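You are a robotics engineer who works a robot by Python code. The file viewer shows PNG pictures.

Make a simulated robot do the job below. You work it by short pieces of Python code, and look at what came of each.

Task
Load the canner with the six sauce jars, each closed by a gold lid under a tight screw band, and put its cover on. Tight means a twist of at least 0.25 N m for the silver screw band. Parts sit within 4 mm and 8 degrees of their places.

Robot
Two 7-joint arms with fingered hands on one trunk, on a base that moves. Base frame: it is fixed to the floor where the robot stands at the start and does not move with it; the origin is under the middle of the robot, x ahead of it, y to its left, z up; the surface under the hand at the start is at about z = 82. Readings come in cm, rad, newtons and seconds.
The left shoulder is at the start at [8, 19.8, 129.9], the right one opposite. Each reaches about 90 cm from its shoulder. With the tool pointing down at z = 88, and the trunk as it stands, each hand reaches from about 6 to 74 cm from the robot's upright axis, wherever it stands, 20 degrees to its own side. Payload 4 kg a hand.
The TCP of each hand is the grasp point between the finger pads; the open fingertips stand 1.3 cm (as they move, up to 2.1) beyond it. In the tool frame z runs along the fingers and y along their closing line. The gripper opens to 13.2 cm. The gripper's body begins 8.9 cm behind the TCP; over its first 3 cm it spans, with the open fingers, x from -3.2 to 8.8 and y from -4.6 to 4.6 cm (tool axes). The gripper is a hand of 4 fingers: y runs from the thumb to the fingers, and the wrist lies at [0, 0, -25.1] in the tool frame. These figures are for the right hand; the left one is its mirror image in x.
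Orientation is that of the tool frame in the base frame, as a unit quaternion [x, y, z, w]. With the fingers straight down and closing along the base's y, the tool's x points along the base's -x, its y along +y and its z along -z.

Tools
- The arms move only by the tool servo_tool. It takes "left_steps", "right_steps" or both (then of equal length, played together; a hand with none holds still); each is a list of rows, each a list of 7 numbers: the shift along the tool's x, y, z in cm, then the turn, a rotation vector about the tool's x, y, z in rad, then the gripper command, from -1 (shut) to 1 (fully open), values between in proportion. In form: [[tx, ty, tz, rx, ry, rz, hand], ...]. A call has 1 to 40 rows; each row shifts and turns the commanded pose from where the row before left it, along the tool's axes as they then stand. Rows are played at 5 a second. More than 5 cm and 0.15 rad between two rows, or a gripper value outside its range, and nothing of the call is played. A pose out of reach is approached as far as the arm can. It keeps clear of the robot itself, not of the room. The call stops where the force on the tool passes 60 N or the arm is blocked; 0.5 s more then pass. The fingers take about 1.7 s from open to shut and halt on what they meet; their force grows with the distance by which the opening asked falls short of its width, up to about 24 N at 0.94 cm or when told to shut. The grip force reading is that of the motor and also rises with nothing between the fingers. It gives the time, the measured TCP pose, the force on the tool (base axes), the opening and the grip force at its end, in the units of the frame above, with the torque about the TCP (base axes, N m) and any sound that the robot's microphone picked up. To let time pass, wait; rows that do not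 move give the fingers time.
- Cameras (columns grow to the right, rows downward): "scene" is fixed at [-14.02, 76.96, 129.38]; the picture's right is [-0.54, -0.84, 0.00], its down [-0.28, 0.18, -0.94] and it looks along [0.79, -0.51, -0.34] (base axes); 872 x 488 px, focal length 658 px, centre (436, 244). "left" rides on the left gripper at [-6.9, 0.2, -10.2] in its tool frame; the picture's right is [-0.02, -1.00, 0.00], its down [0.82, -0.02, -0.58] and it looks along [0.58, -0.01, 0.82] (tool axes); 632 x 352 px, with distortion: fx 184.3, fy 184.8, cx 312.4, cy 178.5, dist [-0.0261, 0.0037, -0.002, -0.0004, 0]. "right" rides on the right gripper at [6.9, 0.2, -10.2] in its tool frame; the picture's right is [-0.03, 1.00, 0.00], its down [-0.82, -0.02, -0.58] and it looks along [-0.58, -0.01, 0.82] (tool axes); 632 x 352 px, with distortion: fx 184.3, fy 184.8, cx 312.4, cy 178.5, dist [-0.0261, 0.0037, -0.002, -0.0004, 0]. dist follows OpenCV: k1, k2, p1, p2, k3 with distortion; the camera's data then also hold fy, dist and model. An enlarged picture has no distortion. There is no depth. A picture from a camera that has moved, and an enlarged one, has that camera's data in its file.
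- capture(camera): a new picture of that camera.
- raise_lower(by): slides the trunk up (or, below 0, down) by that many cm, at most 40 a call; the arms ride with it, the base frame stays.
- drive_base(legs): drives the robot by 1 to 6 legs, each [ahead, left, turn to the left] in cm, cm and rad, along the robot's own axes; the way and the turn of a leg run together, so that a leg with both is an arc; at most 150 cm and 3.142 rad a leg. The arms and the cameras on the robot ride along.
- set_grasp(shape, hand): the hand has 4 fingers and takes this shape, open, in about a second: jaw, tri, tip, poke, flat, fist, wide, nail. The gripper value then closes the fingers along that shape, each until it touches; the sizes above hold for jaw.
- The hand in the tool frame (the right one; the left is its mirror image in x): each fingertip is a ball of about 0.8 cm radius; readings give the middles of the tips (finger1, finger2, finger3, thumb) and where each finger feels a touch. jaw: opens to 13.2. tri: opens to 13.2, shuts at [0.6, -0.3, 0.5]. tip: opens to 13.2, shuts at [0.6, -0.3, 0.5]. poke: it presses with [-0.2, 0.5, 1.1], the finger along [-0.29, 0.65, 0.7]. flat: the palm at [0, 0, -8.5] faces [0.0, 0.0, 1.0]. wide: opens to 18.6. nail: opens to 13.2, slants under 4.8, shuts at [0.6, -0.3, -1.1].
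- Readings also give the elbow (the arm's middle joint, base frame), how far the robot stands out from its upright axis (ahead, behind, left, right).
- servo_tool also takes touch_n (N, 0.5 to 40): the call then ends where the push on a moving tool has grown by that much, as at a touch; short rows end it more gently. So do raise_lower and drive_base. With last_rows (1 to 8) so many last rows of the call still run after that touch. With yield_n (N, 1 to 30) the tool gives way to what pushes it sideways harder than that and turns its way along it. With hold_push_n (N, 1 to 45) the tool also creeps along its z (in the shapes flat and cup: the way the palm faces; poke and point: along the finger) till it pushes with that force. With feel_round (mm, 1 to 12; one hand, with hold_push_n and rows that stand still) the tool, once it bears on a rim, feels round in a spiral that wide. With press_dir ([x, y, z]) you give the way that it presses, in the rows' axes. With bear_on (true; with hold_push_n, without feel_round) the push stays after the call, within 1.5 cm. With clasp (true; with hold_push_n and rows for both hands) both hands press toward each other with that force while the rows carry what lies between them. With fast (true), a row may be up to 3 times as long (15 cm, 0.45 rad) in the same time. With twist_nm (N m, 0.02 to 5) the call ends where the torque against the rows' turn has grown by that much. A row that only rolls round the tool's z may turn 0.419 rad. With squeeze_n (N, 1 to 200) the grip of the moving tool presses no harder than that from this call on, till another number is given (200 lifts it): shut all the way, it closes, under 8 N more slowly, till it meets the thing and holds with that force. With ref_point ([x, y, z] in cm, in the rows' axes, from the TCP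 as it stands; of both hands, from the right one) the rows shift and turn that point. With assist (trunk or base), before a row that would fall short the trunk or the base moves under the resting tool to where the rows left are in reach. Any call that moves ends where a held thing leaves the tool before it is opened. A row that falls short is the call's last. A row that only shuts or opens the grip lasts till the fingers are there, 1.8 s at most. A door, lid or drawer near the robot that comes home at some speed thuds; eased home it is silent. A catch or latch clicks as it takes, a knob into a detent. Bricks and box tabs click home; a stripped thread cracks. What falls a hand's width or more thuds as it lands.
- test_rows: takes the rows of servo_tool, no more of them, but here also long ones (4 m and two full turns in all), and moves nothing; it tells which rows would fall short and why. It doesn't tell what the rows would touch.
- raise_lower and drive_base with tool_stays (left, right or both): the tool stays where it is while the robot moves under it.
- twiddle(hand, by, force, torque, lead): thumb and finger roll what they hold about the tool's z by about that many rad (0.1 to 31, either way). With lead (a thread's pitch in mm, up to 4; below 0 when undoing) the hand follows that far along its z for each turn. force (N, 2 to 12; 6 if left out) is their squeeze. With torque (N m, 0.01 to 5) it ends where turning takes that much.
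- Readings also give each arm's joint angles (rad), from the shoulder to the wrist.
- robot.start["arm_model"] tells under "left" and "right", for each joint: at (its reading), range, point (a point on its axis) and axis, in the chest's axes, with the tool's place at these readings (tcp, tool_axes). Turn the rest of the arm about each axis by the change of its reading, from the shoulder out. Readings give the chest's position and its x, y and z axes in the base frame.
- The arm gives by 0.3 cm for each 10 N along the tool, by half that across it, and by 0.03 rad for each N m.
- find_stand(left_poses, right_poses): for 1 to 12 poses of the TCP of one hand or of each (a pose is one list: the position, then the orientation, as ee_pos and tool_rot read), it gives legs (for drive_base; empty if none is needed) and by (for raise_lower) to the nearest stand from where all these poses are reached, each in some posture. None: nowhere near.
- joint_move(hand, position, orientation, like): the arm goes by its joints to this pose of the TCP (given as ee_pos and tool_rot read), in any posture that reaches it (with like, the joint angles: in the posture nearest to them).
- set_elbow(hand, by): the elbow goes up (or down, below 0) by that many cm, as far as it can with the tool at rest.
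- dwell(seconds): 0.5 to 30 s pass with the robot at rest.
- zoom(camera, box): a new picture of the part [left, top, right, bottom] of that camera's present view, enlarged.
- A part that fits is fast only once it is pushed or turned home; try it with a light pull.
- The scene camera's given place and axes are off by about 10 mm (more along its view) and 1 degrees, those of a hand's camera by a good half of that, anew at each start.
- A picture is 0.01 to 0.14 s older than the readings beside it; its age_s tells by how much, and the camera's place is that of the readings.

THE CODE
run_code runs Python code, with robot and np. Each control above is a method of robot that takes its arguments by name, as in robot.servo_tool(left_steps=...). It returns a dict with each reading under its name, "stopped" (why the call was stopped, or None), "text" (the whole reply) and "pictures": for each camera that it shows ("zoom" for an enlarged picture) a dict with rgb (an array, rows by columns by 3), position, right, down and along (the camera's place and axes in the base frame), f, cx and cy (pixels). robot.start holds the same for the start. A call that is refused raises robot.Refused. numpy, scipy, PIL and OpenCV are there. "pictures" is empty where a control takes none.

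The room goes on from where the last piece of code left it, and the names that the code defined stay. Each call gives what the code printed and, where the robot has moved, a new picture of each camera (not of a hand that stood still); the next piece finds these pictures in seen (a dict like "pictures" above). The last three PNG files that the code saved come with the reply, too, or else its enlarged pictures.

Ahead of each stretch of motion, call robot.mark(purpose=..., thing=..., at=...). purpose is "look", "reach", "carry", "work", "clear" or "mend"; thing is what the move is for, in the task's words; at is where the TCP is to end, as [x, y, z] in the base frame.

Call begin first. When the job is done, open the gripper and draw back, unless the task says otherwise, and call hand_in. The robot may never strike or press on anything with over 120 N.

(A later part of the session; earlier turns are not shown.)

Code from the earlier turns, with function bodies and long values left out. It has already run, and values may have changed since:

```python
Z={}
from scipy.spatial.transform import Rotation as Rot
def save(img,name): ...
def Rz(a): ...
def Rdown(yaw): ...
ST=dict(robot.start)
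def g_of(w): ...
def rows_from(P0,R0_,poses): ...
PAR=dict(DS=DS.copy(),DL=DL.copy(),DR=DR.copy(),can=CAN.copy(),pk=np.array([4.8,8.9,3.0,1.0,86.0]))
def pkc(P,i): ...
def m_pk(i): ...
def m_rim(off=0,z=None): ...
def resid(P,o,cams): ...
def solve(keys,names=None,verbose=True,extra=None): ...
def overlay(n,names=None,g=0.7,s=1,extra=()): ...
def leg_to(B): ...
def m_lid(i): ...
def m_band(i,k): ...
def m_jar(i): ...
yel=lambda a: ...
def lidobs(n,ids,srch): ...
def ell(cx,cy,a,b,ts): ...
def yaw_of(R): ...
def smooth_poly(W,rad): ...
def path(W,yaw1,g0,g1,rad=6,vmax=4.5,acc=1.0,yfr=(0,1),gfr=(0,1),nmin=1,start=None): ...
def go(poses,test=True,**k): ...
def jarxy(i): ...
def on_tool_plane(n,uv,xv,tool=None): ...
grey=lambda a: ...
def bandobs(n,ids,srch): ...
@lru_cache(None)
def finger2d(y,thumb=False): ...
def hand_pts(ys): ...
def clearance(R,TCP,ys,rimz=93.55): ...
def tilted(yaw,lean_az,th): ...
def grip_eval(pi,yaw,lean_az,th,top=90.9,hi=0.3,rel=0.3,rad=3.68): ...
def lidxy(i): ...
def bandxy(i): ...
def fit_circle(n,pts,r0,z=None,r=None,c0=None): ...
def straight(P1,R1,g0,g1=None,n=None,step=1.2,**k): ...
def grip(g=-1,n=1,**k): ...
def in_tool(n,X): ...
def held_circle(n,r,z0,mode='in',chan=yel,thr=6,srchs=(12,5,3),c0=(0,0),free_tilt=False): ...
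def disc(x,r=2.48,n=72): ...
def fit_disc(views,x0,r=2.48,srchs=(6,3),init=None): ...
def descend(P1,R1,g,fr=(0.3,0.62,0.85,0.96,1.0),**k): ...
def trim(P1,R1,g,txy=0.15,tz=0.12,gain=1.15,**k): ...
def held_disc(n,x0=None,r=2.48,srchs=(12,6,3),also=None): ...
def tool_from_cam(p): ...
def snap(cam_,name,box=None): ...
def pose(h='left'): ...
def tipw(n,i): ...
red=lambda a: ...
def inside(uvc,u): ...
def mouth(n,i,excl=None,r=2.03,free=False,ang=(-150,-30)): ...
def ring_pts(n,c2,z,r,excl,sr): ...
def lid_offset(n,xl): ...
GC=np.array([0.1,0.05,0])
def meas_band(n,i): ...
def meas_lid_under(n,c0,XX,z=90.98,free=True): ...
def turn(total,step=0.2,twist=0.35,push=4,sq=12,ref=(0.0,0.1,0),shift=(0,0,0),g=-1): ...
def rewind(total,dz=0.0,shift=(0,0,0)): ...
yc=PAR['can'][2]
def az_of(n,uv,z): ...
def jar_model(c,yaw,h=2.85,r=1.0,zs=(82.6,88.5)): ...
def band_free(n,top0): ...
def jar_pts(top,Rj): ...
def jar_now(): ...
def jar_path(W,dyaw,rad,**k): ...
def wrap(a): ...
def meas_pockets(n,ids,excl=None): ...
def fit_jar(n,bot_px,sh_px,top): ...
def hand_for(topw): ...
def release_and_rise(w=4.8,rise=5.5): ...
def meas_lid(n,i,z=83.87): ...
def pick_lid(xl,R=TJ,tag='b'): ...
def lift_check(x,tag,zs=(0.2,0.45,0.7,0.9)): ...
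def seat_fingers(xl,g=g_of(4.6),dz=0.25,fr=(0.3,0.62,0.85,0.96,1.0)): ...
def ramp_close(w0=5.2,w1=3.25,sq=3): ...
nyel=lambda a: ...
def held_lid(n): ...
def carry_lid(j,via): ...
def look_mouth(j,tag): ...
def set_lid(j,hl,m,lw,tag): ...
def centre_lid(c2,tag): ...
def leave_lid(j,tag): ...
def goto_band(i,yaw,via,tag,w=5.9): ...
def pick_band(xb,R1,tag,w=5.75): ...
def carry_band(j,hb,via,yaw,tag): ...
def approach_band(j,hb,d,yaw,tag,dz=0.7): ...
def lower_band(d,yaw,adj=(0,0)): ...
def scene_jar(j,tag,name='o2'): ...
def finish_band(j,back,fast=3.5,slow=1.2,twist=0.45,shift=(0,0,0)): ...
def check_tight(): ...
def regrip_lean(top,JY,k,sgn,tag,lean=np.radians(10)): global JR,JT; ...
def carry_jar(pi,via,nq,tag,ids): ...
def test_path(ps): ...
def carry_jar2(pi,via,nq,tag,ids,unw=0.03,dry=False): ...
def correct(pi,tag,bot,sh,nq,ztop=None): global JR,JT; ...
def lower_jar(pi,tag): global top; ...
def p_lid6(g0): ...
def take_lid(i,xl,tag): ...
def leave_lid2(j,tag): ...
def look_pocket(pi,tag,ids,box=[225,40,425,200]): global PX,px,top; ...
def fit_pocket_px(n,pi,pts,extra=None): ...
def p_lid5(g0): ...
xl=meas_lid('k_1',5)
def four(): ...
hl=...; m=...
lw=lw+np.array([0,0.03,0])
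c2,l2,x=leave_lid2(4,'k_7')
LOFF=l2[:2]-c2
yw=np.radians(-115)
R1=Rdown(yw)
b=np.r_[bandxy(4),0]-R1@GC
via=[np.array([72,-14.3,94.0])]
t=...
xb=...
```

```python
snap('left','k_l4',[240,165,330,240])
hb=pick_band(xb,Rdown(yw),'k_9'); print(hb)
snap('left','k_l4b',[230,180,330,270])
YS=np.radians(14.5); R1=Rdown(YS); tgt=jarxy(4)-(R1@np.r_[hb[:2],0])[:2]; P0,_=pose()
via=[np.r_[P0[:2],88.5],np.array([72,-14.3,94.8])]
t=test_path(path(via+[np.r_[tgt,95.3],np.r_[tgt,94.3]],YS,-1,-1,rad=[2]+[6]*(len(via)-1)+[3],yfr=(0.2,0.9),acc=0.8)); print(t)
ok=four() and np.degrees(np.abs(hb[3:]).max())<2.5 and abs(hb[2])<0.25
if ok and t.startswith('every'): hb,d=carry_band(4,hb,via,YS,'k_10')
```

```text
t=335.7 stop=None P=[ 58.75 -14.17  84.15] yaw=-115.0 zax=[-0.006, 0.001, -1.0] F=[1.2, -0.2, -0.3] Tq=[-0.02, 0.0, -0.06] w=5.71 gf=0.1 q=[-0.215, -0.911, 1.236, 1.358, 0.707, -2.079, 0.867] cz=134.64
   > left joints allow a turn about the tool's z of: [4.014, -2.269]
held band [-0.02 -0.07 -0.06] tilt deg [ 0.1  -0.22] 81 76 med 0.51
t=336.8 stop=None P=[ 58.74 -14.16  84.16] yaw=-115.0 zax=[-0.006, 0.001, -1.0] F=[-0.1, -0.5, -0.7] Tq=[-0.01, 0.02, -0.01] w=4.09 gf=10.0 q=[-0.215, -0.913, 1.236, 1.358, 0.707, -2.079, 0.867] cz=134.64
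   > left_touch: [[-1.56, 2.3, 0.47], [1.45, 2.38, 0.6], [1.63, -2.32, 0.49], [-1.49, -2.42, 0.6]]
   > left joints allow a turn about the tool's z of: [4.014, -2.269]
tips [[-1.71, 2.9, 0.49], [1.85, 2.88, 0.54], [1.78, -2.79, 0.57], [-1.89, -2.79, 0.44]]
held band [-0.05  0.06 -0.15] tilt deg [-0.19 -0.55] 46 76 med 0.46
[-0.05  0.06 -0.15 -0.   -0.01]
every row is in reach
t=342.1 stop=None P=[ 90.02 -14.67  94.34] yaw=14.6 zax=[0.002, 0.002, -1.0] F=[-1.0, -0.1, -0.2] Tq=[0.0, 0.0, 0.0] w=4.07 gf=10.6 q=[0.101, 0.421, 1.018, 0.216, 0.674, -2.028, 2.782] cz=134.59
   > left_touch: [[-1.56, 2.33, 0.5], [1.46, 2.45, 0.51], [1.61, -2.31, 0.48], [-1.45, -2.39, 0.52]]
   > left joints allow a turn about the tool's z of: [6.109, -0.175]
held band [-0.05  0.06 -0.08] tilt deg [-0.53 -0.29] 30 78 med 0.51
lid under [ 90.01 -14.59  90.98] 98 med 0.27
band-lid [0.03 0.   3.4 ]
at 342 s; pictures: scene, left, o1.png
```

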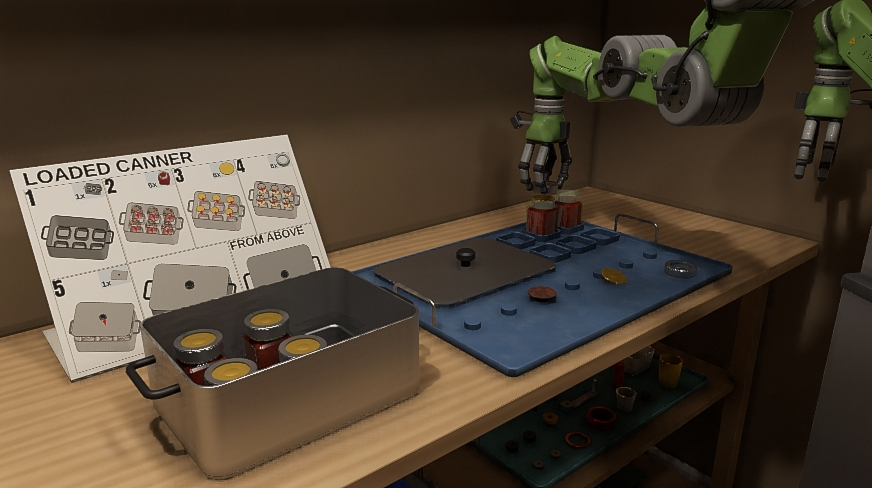

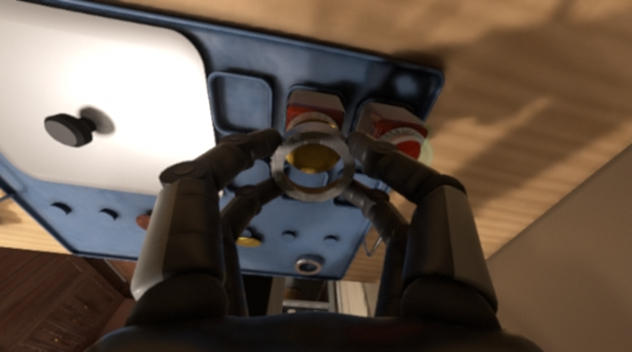

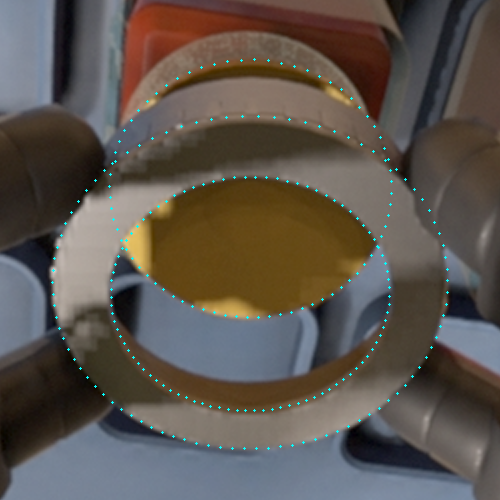

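```python
snap('left','k_cov2',[0,0,260,230])
YS=np.radians(19.5)
hb,d=approach_band(4,hb,d,YS,'k_11',dz=0.8)
```

```text
t=343.2 stop=None P=[ 90.01 -14.59  93.53] yaw=19.6 zax=[-0.004, -0.003, -1.0] F=[0.0, 0.2, 0.4] Tq=[-0.02, 0.0, 0.0] w=4.08 gf=10.6 q=[0.105, 0.422, 1.012, 0.199, 0.665, -2.002, 2.855] cz=134.59
   > left_touch: [[-1.55, 2.3, 0.53], [1.53, 2.36, 0.55], [1.6, -2.24, 0.48], [-1.52, -2.33, 0.49]]
   > left joints allow a turn about the tool's z of: [6.109, -0.175]
held band [-0.08  0.07 -0.11] tilt deg [-0.77 -1.99] 34 62 med 0.62
lid under [ 89.93 -14.59  90.92] 74 med 0.24
band-lid [-0.    0.14  2.75]
at 343 s; pictures: scene, left, o1.png, o2.png
```

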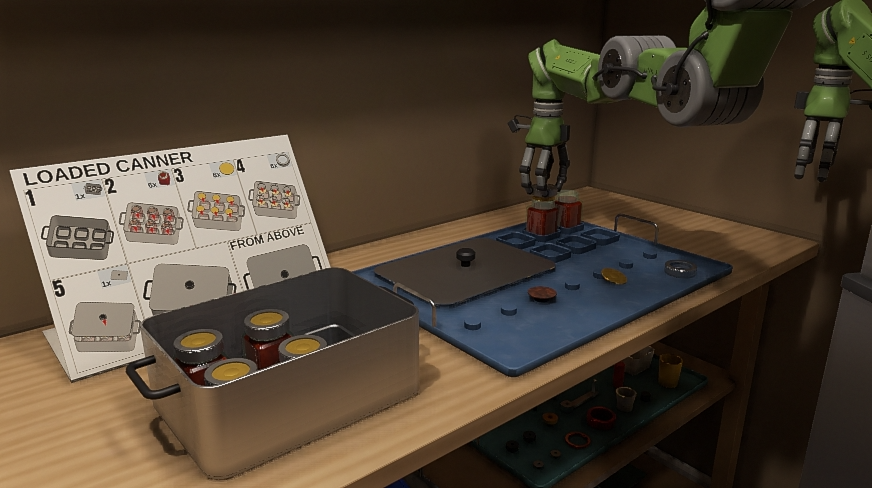

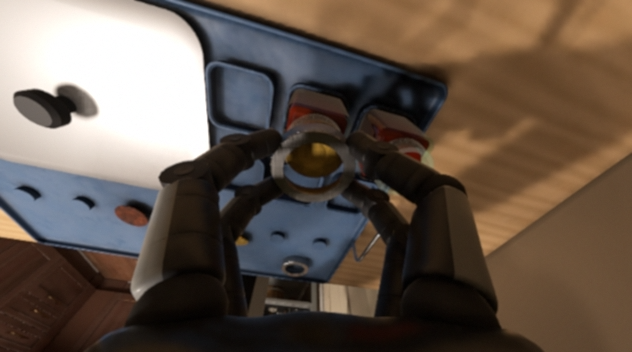

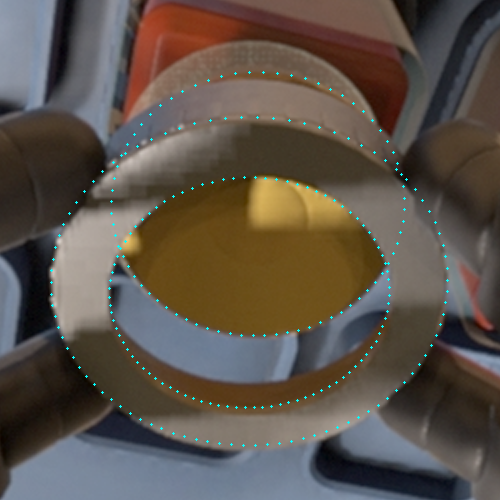

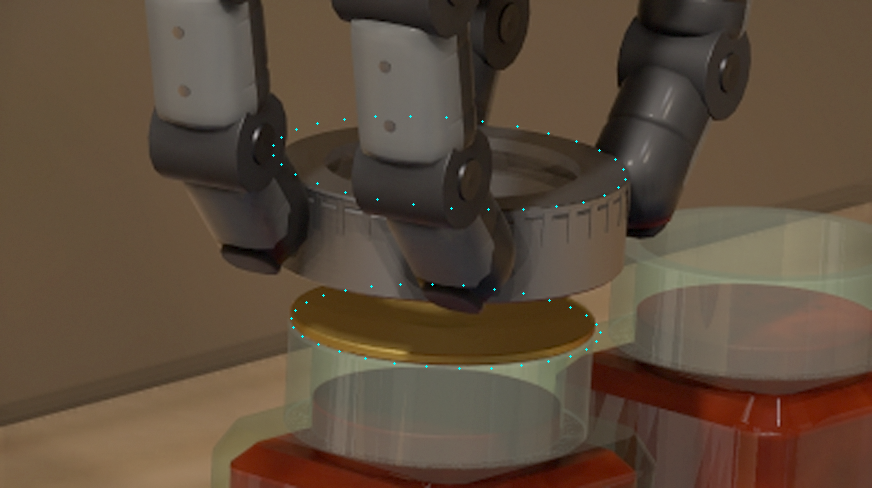

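```python
d[2]=2.55
r,ex=lower_band(d,YS,adj=(-0.02,0.05))
scene_jar(4,'k_12')
```

```text
t=345.4 stop=stopped in row 9 (left hand): the force on the tool changed by as much as was asked; the commanded pose now lies on the row's line, as far along as the tool got P=[ 90.03 -14.64  92.05] yaw=19.2 zax=[0.001, -0.008, -1.0] F=[0.7, 2.3, 1.2] Tq=[0.01, 0.0, 0.01] w=4.07 gf=10.0 q=[0.105, 0.415, 0.977, 0.213, 0.641, -1.953, 2.822] cz=134.59
   > left_touch: [[-1.6, 2.32, 0.53], [1.46, 2.37, 0.52], [1.57, -2.33, 0.53], [-1.49, -2.45, 0.43]]
   > left joints allow a turn about the tool's z of: [6.109, -0.175]
   > stopped in row 9 (left hand): the force on the tool changed by as much as was asked; the commanded pose now lies on the row's line, as far along as the tool got
went down 1.509216254366379 expected 1.5499999999999998 z 92.05086048521358 92.05
at 345 s; pictures: scene, left, o2.png
```

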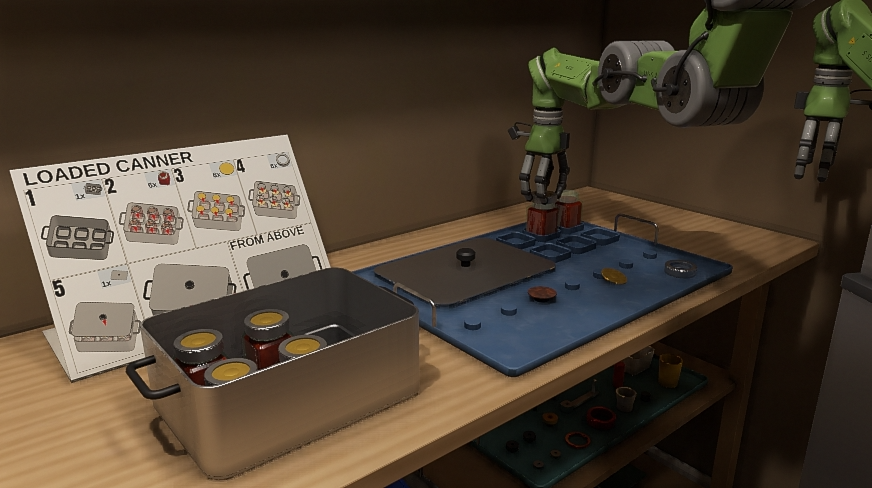

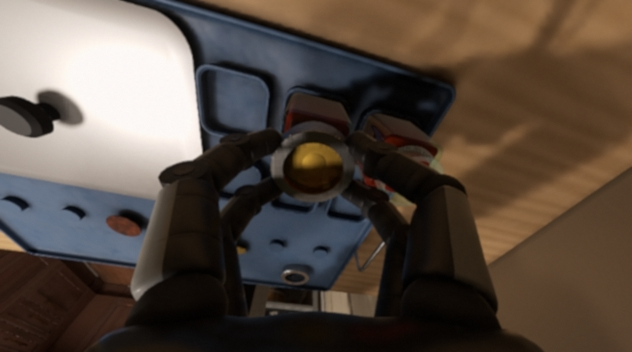

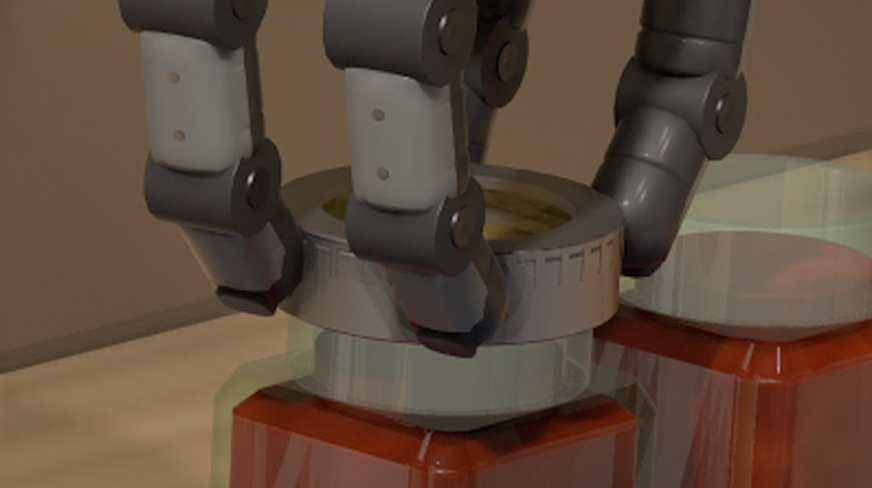

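```python
robot.mark(purpose='work',thing='silver screw band',at=[*jarxy(4),91.2])
z0=pose()[0][2]
r=turn(5.9,step=0.25,ref=(0.0,0.1,0)); print('sank',z0-pose()[0][2])
scene_jar(4,'k_13')
snap('left','k_13b',[235,100,405,240]); top=band_free('k_13b',np.r_[jarxy(4),91.7]); print(top[:2]-jarxy(4))
```

```text
t=350.7 stop=None P=[ 90.04 -14.74  91.63] yaw=40.9 zax=[0.001, -0.004, -1.0] F=[1.1, 1.1, 2.6] Tq=[-0.03, -0.01, 0.04] w=4.06 gf=12.3 q=[0.103, 0.524, 0.421, 0.864, 0.822, -2.267, -2.899] cz=134.59
   > left_touch: [[-1.59, 2.37, 0.29], [1.49, 2.39, 0.55], [1.53, -2.36, 0.53], [-1.54, -2.42, 0.47]]
   > left joints allow a turn about the tool's z of: [0.175, -6.109]
tips [[-1.79, 2.76, 0.43], [1.8, 2.73, 0.41], [1.78, -2.79, 0.57], [-1.95, -2.67, 0.48]]
sank 0.5127022284100491
band top [ 89.96 -14.49  91.79] in tool [-0.07  0.08 -0.25] 63 53 med 0.65
[-0.01 -0.04]
at 351 s; pictures: scene, left, o2.png
```

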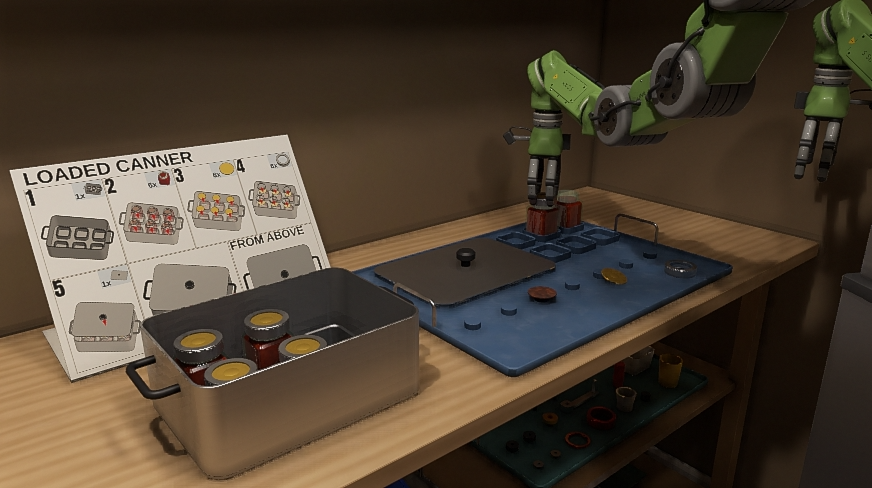

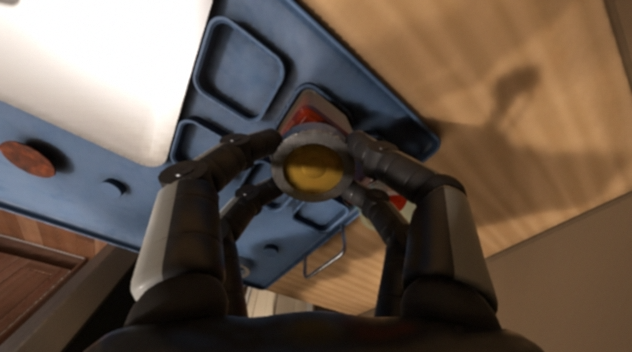

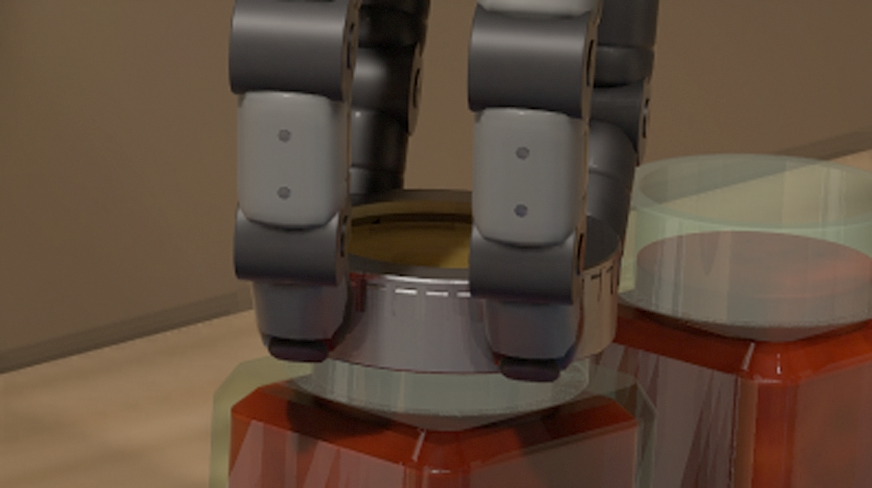

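```python
r=finish_band(4,4.81,shift=(0.03,0.03,0.03))
if r['stopped'] and 'torque' in r['stopped']: r=check_tight()
scene_jar(4,'k_14')
snap('left','k_15',[235,70,405,240]); P,R=Z['k_15']['tool']; top=band_free('k_15',np.r_[jarxy(4),91.25])
ex=jar_pts(top,Rz(np.radians(4.6))); save(overlay('k_15',s=2,g=.5,extra=ex[:2]),'o1')
```

```text
t=354.8 stop=None P=[ 89.99 -14.71  91.39] yaw=-43.2 zax=[0.007, -0.005, -1.0] F=[-0.2, 0.2, -0.6] Tq=[-0.01, -0.02, 0.05] w=5.57 gf=0.0 q=[0.103, 0.405, 0.925, 0.293, 0.649, -1.972, 1.747] cz=134.59
   > left joints allow a turn about the tool's z of: [4.887, -1.222]
t=356.7 stop=None P=[ 89.95 -14.67  91.42] yaw=-43.3 zax=[0.007, -0.005, -1.0] F=[1.0, 1.1, -0.7] Tq=[-0.02, -0.04, 0.02] w=4.01 gf=11.9 q=[0.103, 0.4, 0.932, 0.293, 0.651, -1.977, 1.747] cz=134.68
   > left_touch: [[-1.56, 2.32, 0.51], [1.49, 2.37, 0.52], [1.57, -2.31, 0.53], [-1.59, -2.3, 0.47]]
   > left joints allow a turn about the tool's z of: [4.887, -1.222]
tips [[-1.77, 2.77, 0.59], [1.82, 2.81, 0.56], [1.86, -2.67, 0.48], [-1.92, -2.65, 0.55]]
t=361.4 stop=stopped in row 21 (left hand): the torque grew by the amount asked; the commanded pose is now the measured one P=[ 90.03 -14.68  91.12] yaw=94.0 zax=[0.001, 0.001, -1.0] F=[-0.8, -0.6, 0.9] Tq=[0.0, -0.02, 0.23] w=4.01 gf=11.7 q=[0.103, 0.483, 0.546, 0.728, 0.766, -2.187, -2.023] cz=134.76
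   > left_touch: [[-1.62, 2.41, 0.5], [1.52, 2.32, 0.55], [1.54, -2.16, 0.42], [-1.55, -2.29, 0.51]]
   > left joints allow a turn about the tool's z of: [1.047, -5.236]
   > stopped in row 21 (left hand): the torque grew by the amount asked; the commanded pose is now the measured one
turned 3.888192042874355 sank 0.39879419646281633 [[-1.77, 2.77, 0.59], [1.79, 2.59, 0.45], [1.86, -2.67, 0.48], [-2.04, -2.55, 0.55]]
t=362.4 stop=stopped in row 3 (left hand): the torque grew by the amount asked; the commanded pose is now the measured one P=[ 90.03 -14.67  91.12] yaw=92.9 zax=[-0.0, 0.003, -1.0] F=[-0.3, -1.4, 0.3] Tq=[0.02, -0.03, 0.3] w=4.01 gf=11.8 q=[0.103, 0.485, 0.545, 0.726, 0.766, -2.189, -2.04] cz=134.76
   > left_touch: [[-1.6, 2.35, 0.57], [1.48, 2.31, 0.5], [1.6, -2.17, 0.53], [-1.64, -2.12, 0.51]]
   > left joints allow a turn about the tool's z of: [1.047, -5.236]
   > stopped in row 3 (left hand): the torque grew by the amount asked; the commanded pose is now the measured one
band top [ 89.74 -14.46  91.22] in tool [-0.1   0.1  -0.28] 72 90 med 0.47
at 362 s; pictures: scene, left, o2.png, o1.png
```

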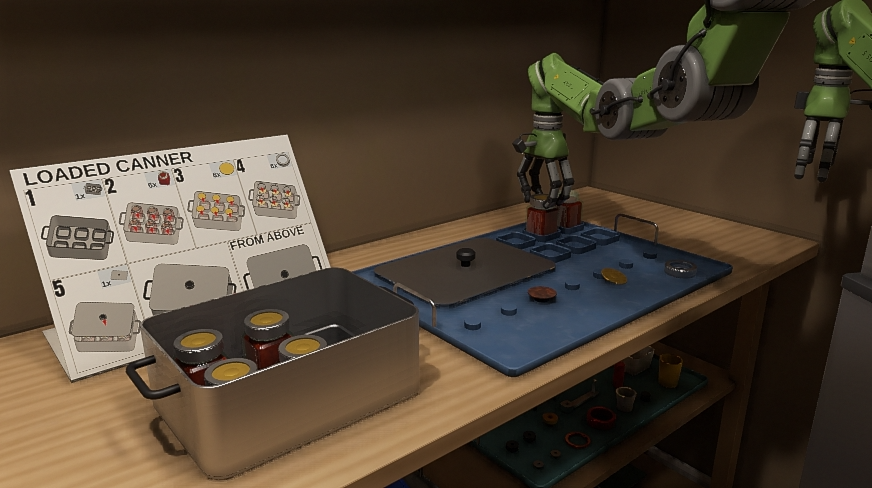

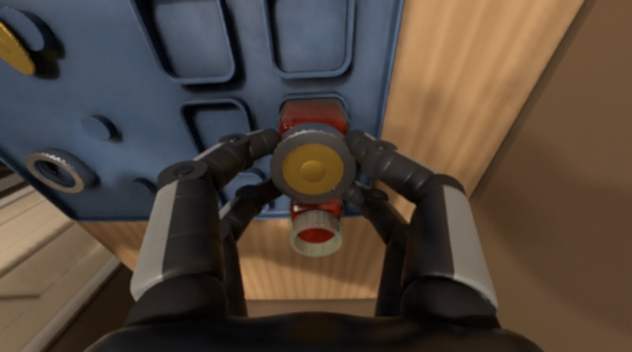

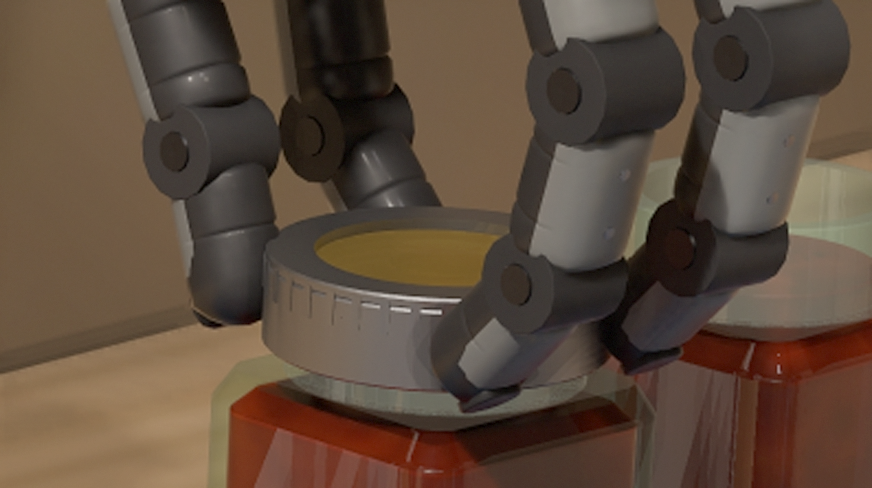

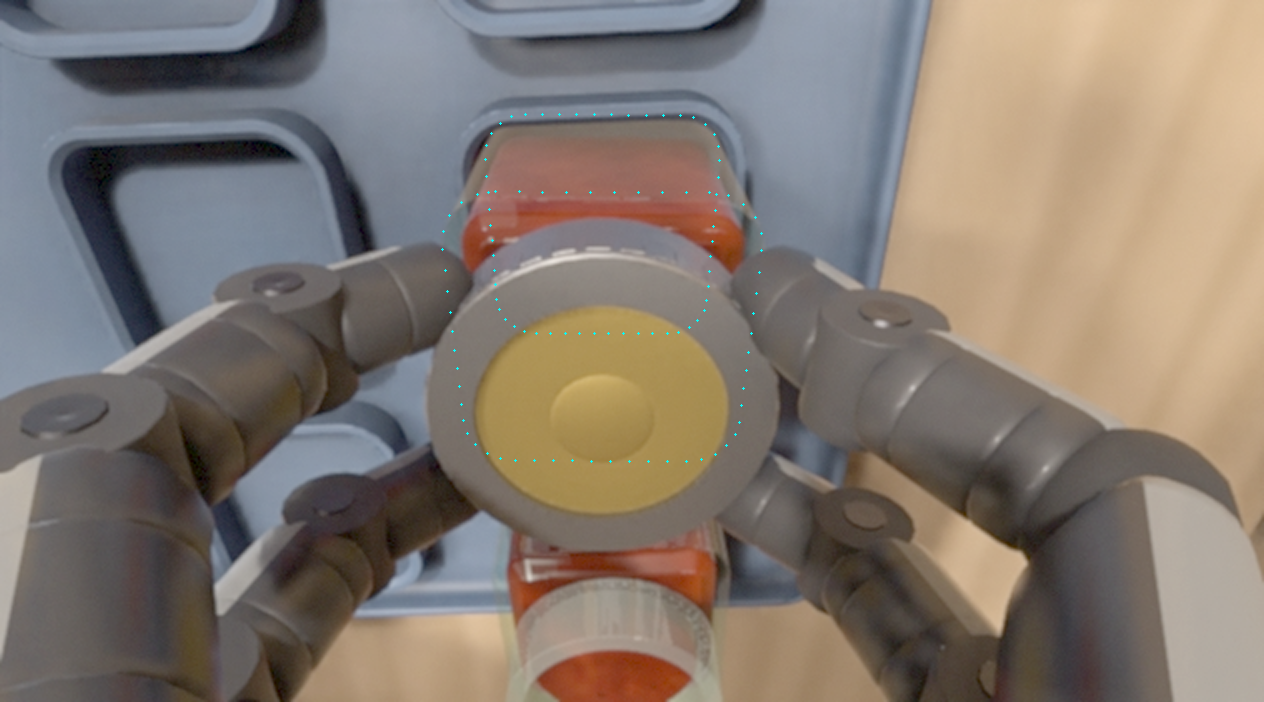

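```python
JY=np.radians(4.8); yw=JY+np.pi/2; RG=tilted(yw,yw-np.pi/2,np.radians(10)); want=np.array([0.03,0.07+0.134,-0.24]); T=top-RG@want
Rp=tilted(yc-np.pi/2,yc+np.pi,np.radians(10))
P0,Ra=pose()
ps=[(T,RG,0),(T+[0,0,13.2],RG,0)]
for k,(x_,y_) in enumerate([(88,0),(84,15),(77,31),tuple(pkc(PAR,2))]):
    ps.append((np.array([x_,y_,104.2]),Rz((k+1)/4*(np.pi+yc-JY))@RG,0))
ps.append((np.r_[pkc(PAR,2),91.0],ps[-1][1],0))
print(np.round(ps[-1][1]-Rp,3).max()); print(robot.test_rows(left_steps=rows_from(P0,Ra,ps))['text'][:300])
```

```text
0.0
every row is in reach
left fingertips at the last pose, as now bent (base frame): [[69.9, 44.6, 91.0], [69.4, 48.2, 91.0], [64.2, 47.6, 90.0], [64.7, 43.8, 90.0]]
at 362 s; pictures: scene
```

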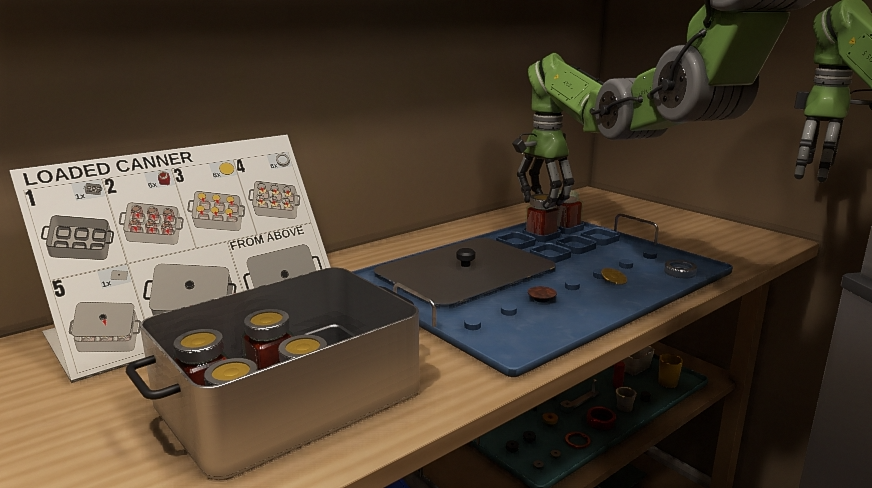

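```python
top=regrip_lean(top,JY,1,-1,'k_16')
ex=jar_pts(top,Rz(JY)); snap('left','k_16b',[235,70,405,240]); save(overlay('k_16b',s=2,g=.5,extra=ex[:2]),'o1'); scene_jar(4,'k_17')
```

```text
t=364.9 stop=None P=[ 90.17 -14.51  91.19] yaw=94.1 zax=[-0.173, -0.013, -0.985] F=[0.0, -0.2, -0.4] Tq=[0.02, -0.02, -0.01] w=5.4 gf=0.1 q=[0.131, 0.759, 0.375, 0.468, 0.833, -2.203, -2.033] cz=134.76
   > left joints allow a turn about the tool's z of: [1.047, -5.061]
band top [ 89.91 -14.65  91.29] in tool [-0.01  0.24 -0.25] 69 90 med 0.43
t=366.0 stop=None P=[ 90.18 -14.52  91.14] yaw=94.1 zax=[-0.172, -0.012, -0.985] F=[0.4, -0.3, -0.1] Tq=[0.05, -0.1, 0.03] w=4.19 gf=19.3 q=[0.131, 0.757, 0.377, 0.469, 0.833, -2.201, -2.033] cz=134.76
   > left_touch: [[-1.61, 2.4, 0.42], [1.55, 2.47, 0.44], [1.58, -2.28, 0.54], [-1.51, -2.23, 0.51]]
   > left joints allow a turn about the tool's z of: [1.047, -5.061]
tips [[-1.71, 2.77, 0.54], [1.88, 2.92, 0.57], [1.74, -2.69, 0.48], [-1.82, -2.65, 0.36]]
band top [ 89.92 -14.67  91.23] in tool [ 0.01  0.24 -0.25] 68 90 med 0.51
tips rel band top [-0.34 -0.35 -1.22 -1.09]
at 366 s; pictures: scene, left, o1.png, o2.png
```

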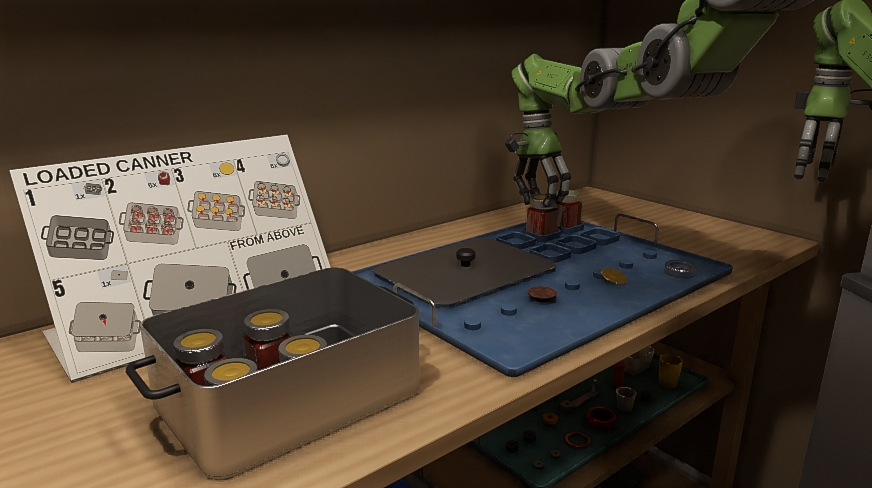

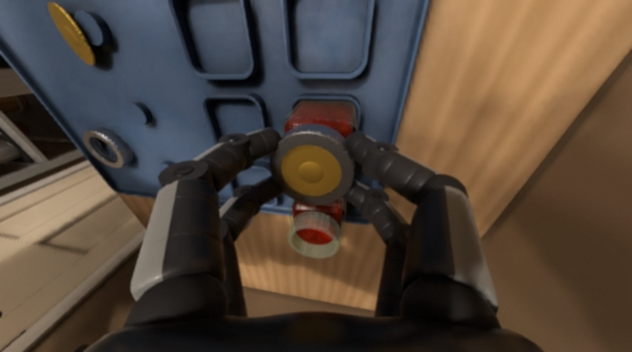

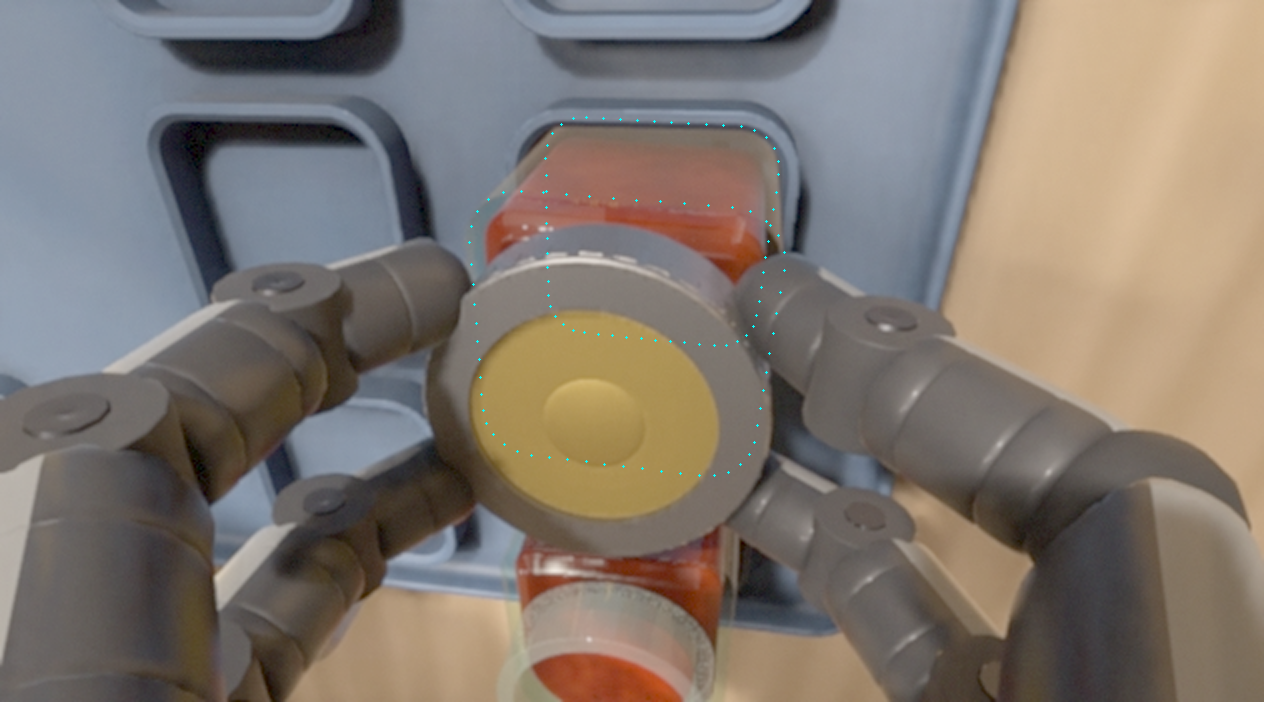

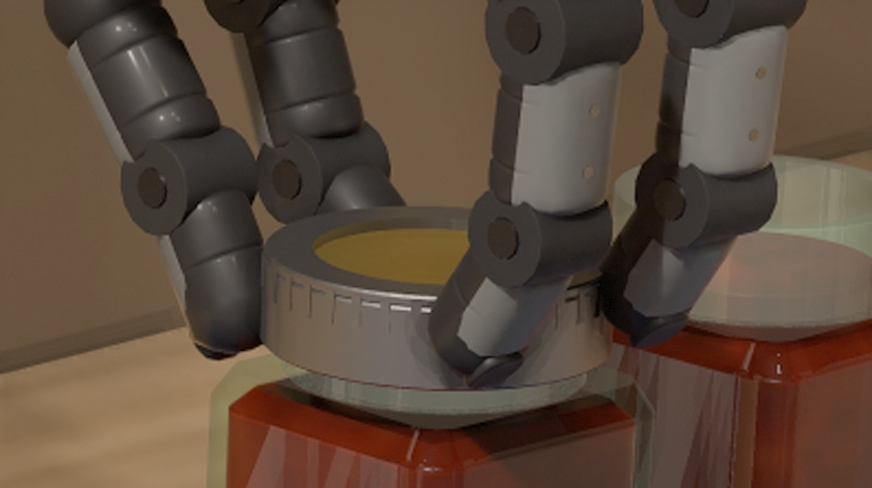

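```python
def carry_jar3(pi,via,nq,tag,ids,dry=False):
    top,Rj=jar_now(); y0=np.arctan2(Rj[1,0],Rj[0,0]); pc=pkc(PAR,pi)
    W=[np.r_[top[:2],104.7]]+via+[np.r_[pc,104.7],np.r_[pc,95.3]]
    ps=jar_path(W,yc+nq*np.pi/2-y0,rad=[7]+[16]*len(via)+[3.5],yfr=(0.17,0.85),acc=0.7); print(len(ps),test_path(ps))
    print([(p[0].round(1).tolist(),round(np.degrees(yaw_of(p[1])))) for p in ps[-10:]])
    if dry: return ps
    robot.mark(purpose='carry',thing='sauce jar',at=[*pc,91.0])
    r=go(ps); look_pocket(pi,tag,ids)
carry_jar3(2,[np.array([81,24,104.7])],2,'k_18',[2,5])
```

```text
34 every row is in reach
[([71.7, 37.2, 104.4], -114), ([69.9, 39.6, 104.4], -106), ([68.2, 42.0, 104.4], -98), ([66.6, 44.4, 104.1], -91), ([65.7, 45.7, 101.9], -83), ([65.6, 45.8, 99.6], -83), ([65.6, 45.8, 97.8], -83), ([65.6, 45.8, 96.4], -83), ([65.6, 45.8, 95.5], -83), ([65.6, 45.8, 95.0], -83)]
t=373.3 stop=None P=[65.89 45.96 95.03] yaw=-83.8 zax=[0.163, 0.02, -0.986] F=[0.3, 0.5, -3.2] Tq=[-0.03, 0.03, 0.0] w=4.07 gf=20.0 q=[1.456, 0.183, 1.178, 0.387, 0.81, -2.025, -0.272] cz=134.69
   > left_touch: [[-1.57, 2.26, 0.31], [1.59, 2.4, 0.45], [1.58, -2.33, 0.52], [-1.56, -2.17, 0.53]]
   > left joints allow a turn about the tool's z of: [2.967, -3.316]
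band top [65.78 45.93 95.44] in tool [-0.05  0.21 -0.33] 62 74 med 0.44
pockets offset [-0.03 -0.09  0.13] yaw 0.27 [15, 48] med 0.09
jar bottom [65.71 45.96 86.84] pocket [65.81 45.72 85.64]
at 373 s; pictures: scene, left, o2.png, o1.png
```

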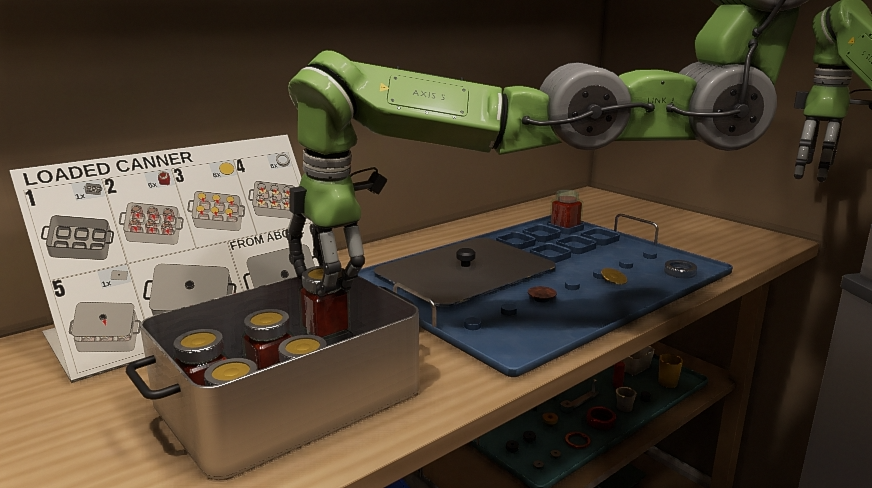

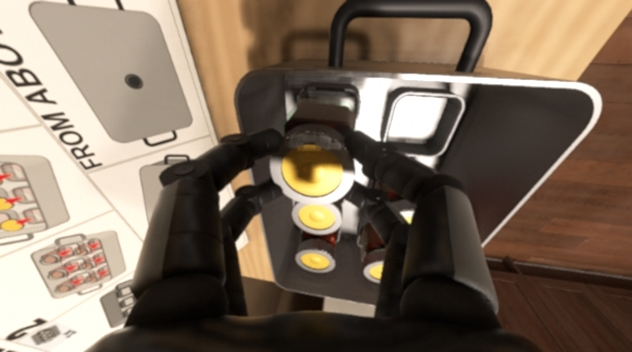

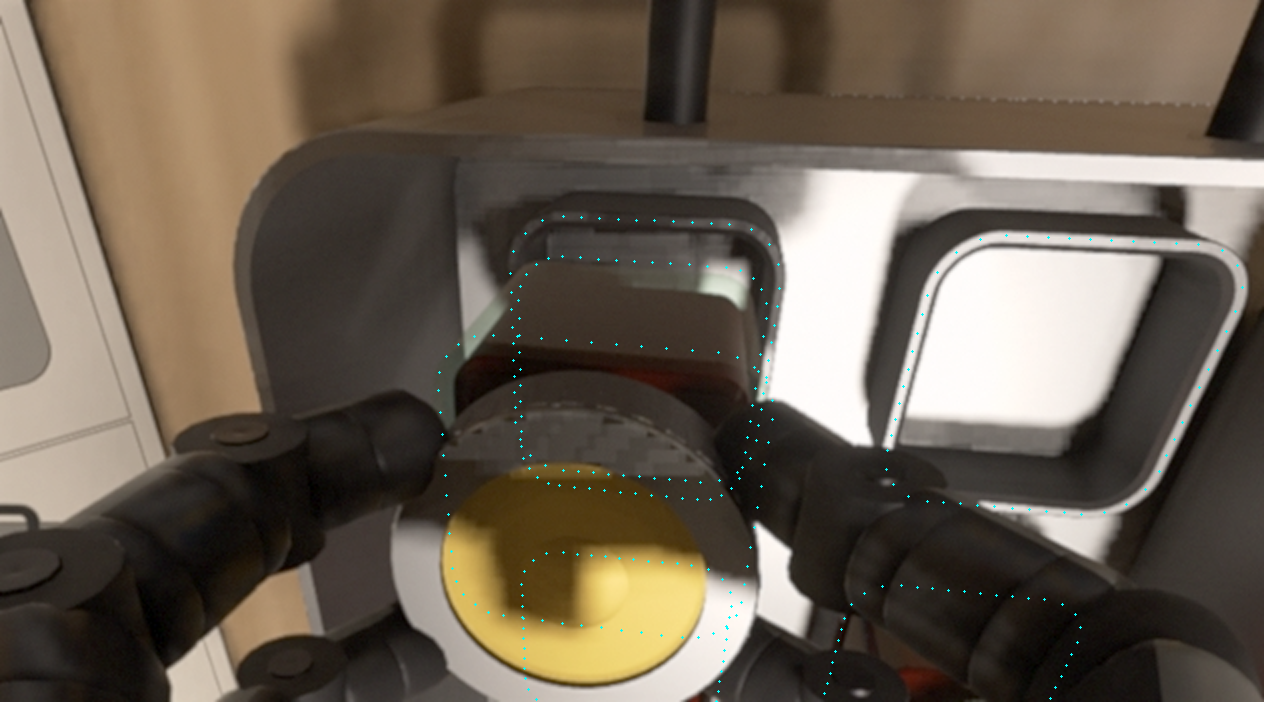

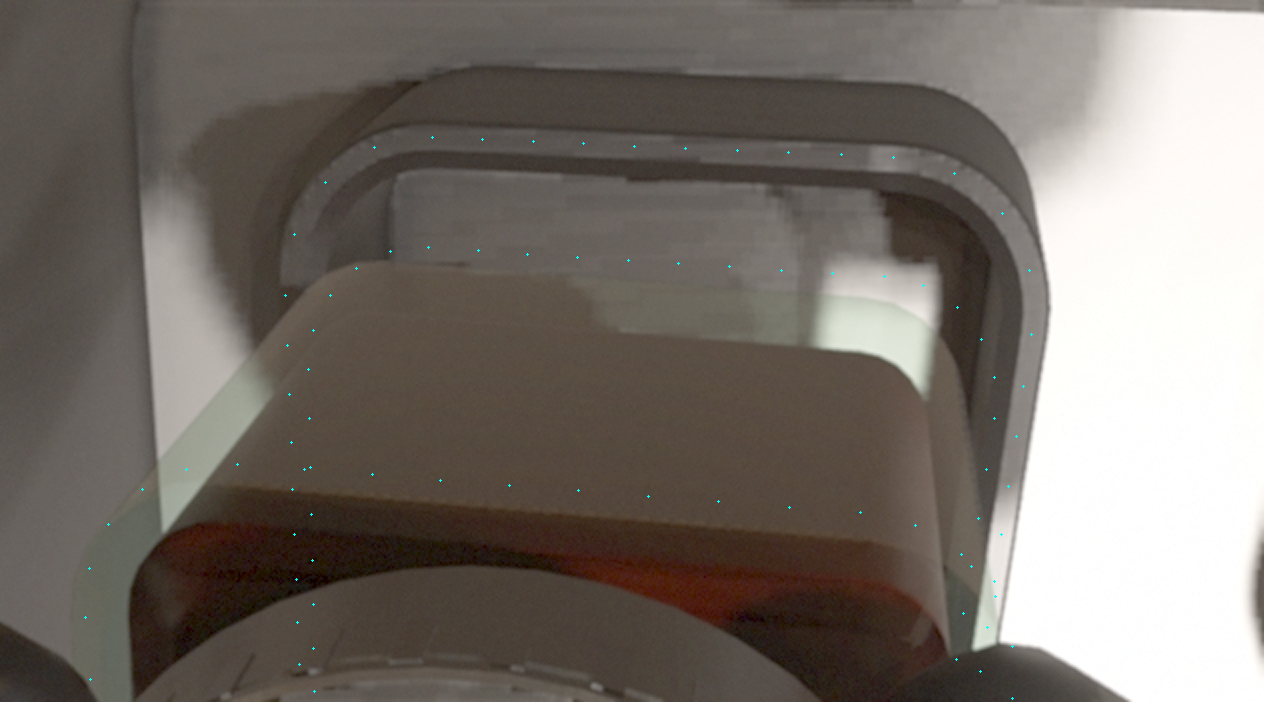

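```python
T,Rt=correct(2,'k_18',[(305,295),(335,270),(380,262),(570,276),(700,287),(860,298),(910,315),(945,345),(965,400)],[(220,485),(500,508),(850,540),(105,530),(72,610),(960,580),(993,630)],2)
def square(T,Rt):
    P0,Ra=pose()
    return go([((P0+T)/2,Rot.from_rotvec(Rot.from_matrix(Rt@Ra.T).as_rotvec()/2).as_matrix()@Ra,-1),(T,Rt,-1),(T,Rt,-1)])
ys=np.abs(np.array(ST['left_fingertips'])[:,1]); Tf=T.copy(); Tf[2]-=3.6
print('wall clearance seated',clearance(Rt,Tf,ys),'opened',clearance(Rt,Tf,[3.2]*4))
r=square(T,Rt); look_pocket(2,'k_19',[2,5])
```

```text
rot deg [ 1.13 -1.52 -1.47] res [ 3.8  3.3 -0.5 -1.6 -1.5 -0.   0.6  1.8  0.4 -4.9 -4.7 -4.4 -1.2  1.5 -1.3 -0.4  0.4 -0.5 -0.5] bottom [65.94 46.13 86.84] axis [-0.02 -0.02  1.  ] yaw -174.6
move [ 0.02 -0.22 -0.39] rot [-1.39  1.03  2.11]
wall clearance seated 0.521031601256516 opened 0.1447779239146183
t=374.5 stop=None P=[65.83 45.88 94.79] yaw=-81.6 zax=[0.15, -0.0, -0.989] F=[1.6, -0.3, -2.5] Tq=[0.03, 0.04, 0.02] w=4.07 gf=19.5 q=[1.452, 0.215, 1.162, 0.354, 0.812, -2.032, -0.227] cz=134.69
   > left_touch: [[-1.6, 2.3, 0.42], [1.68, 2.37, 0.41], [1.61, -2.34, 0.48], [-1.58, -2.26, 0.51]]
   > left joints allow a turn about the tool's z of: [2.967, -3.316]
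band top [66.   45.94 95.05] in tool [ 0.    0.2  -0.26] 60 89 med 0.63
pockets offset [0.19 0.02 0.12] yaw 0.17 [15, 40] med 0.12
jar bottom [66.07 45.92 86.45] pocket [66.01 45.82 85.64]
at 374 s; pictures: scene, left, o3.png, o2.png, o1.png
```

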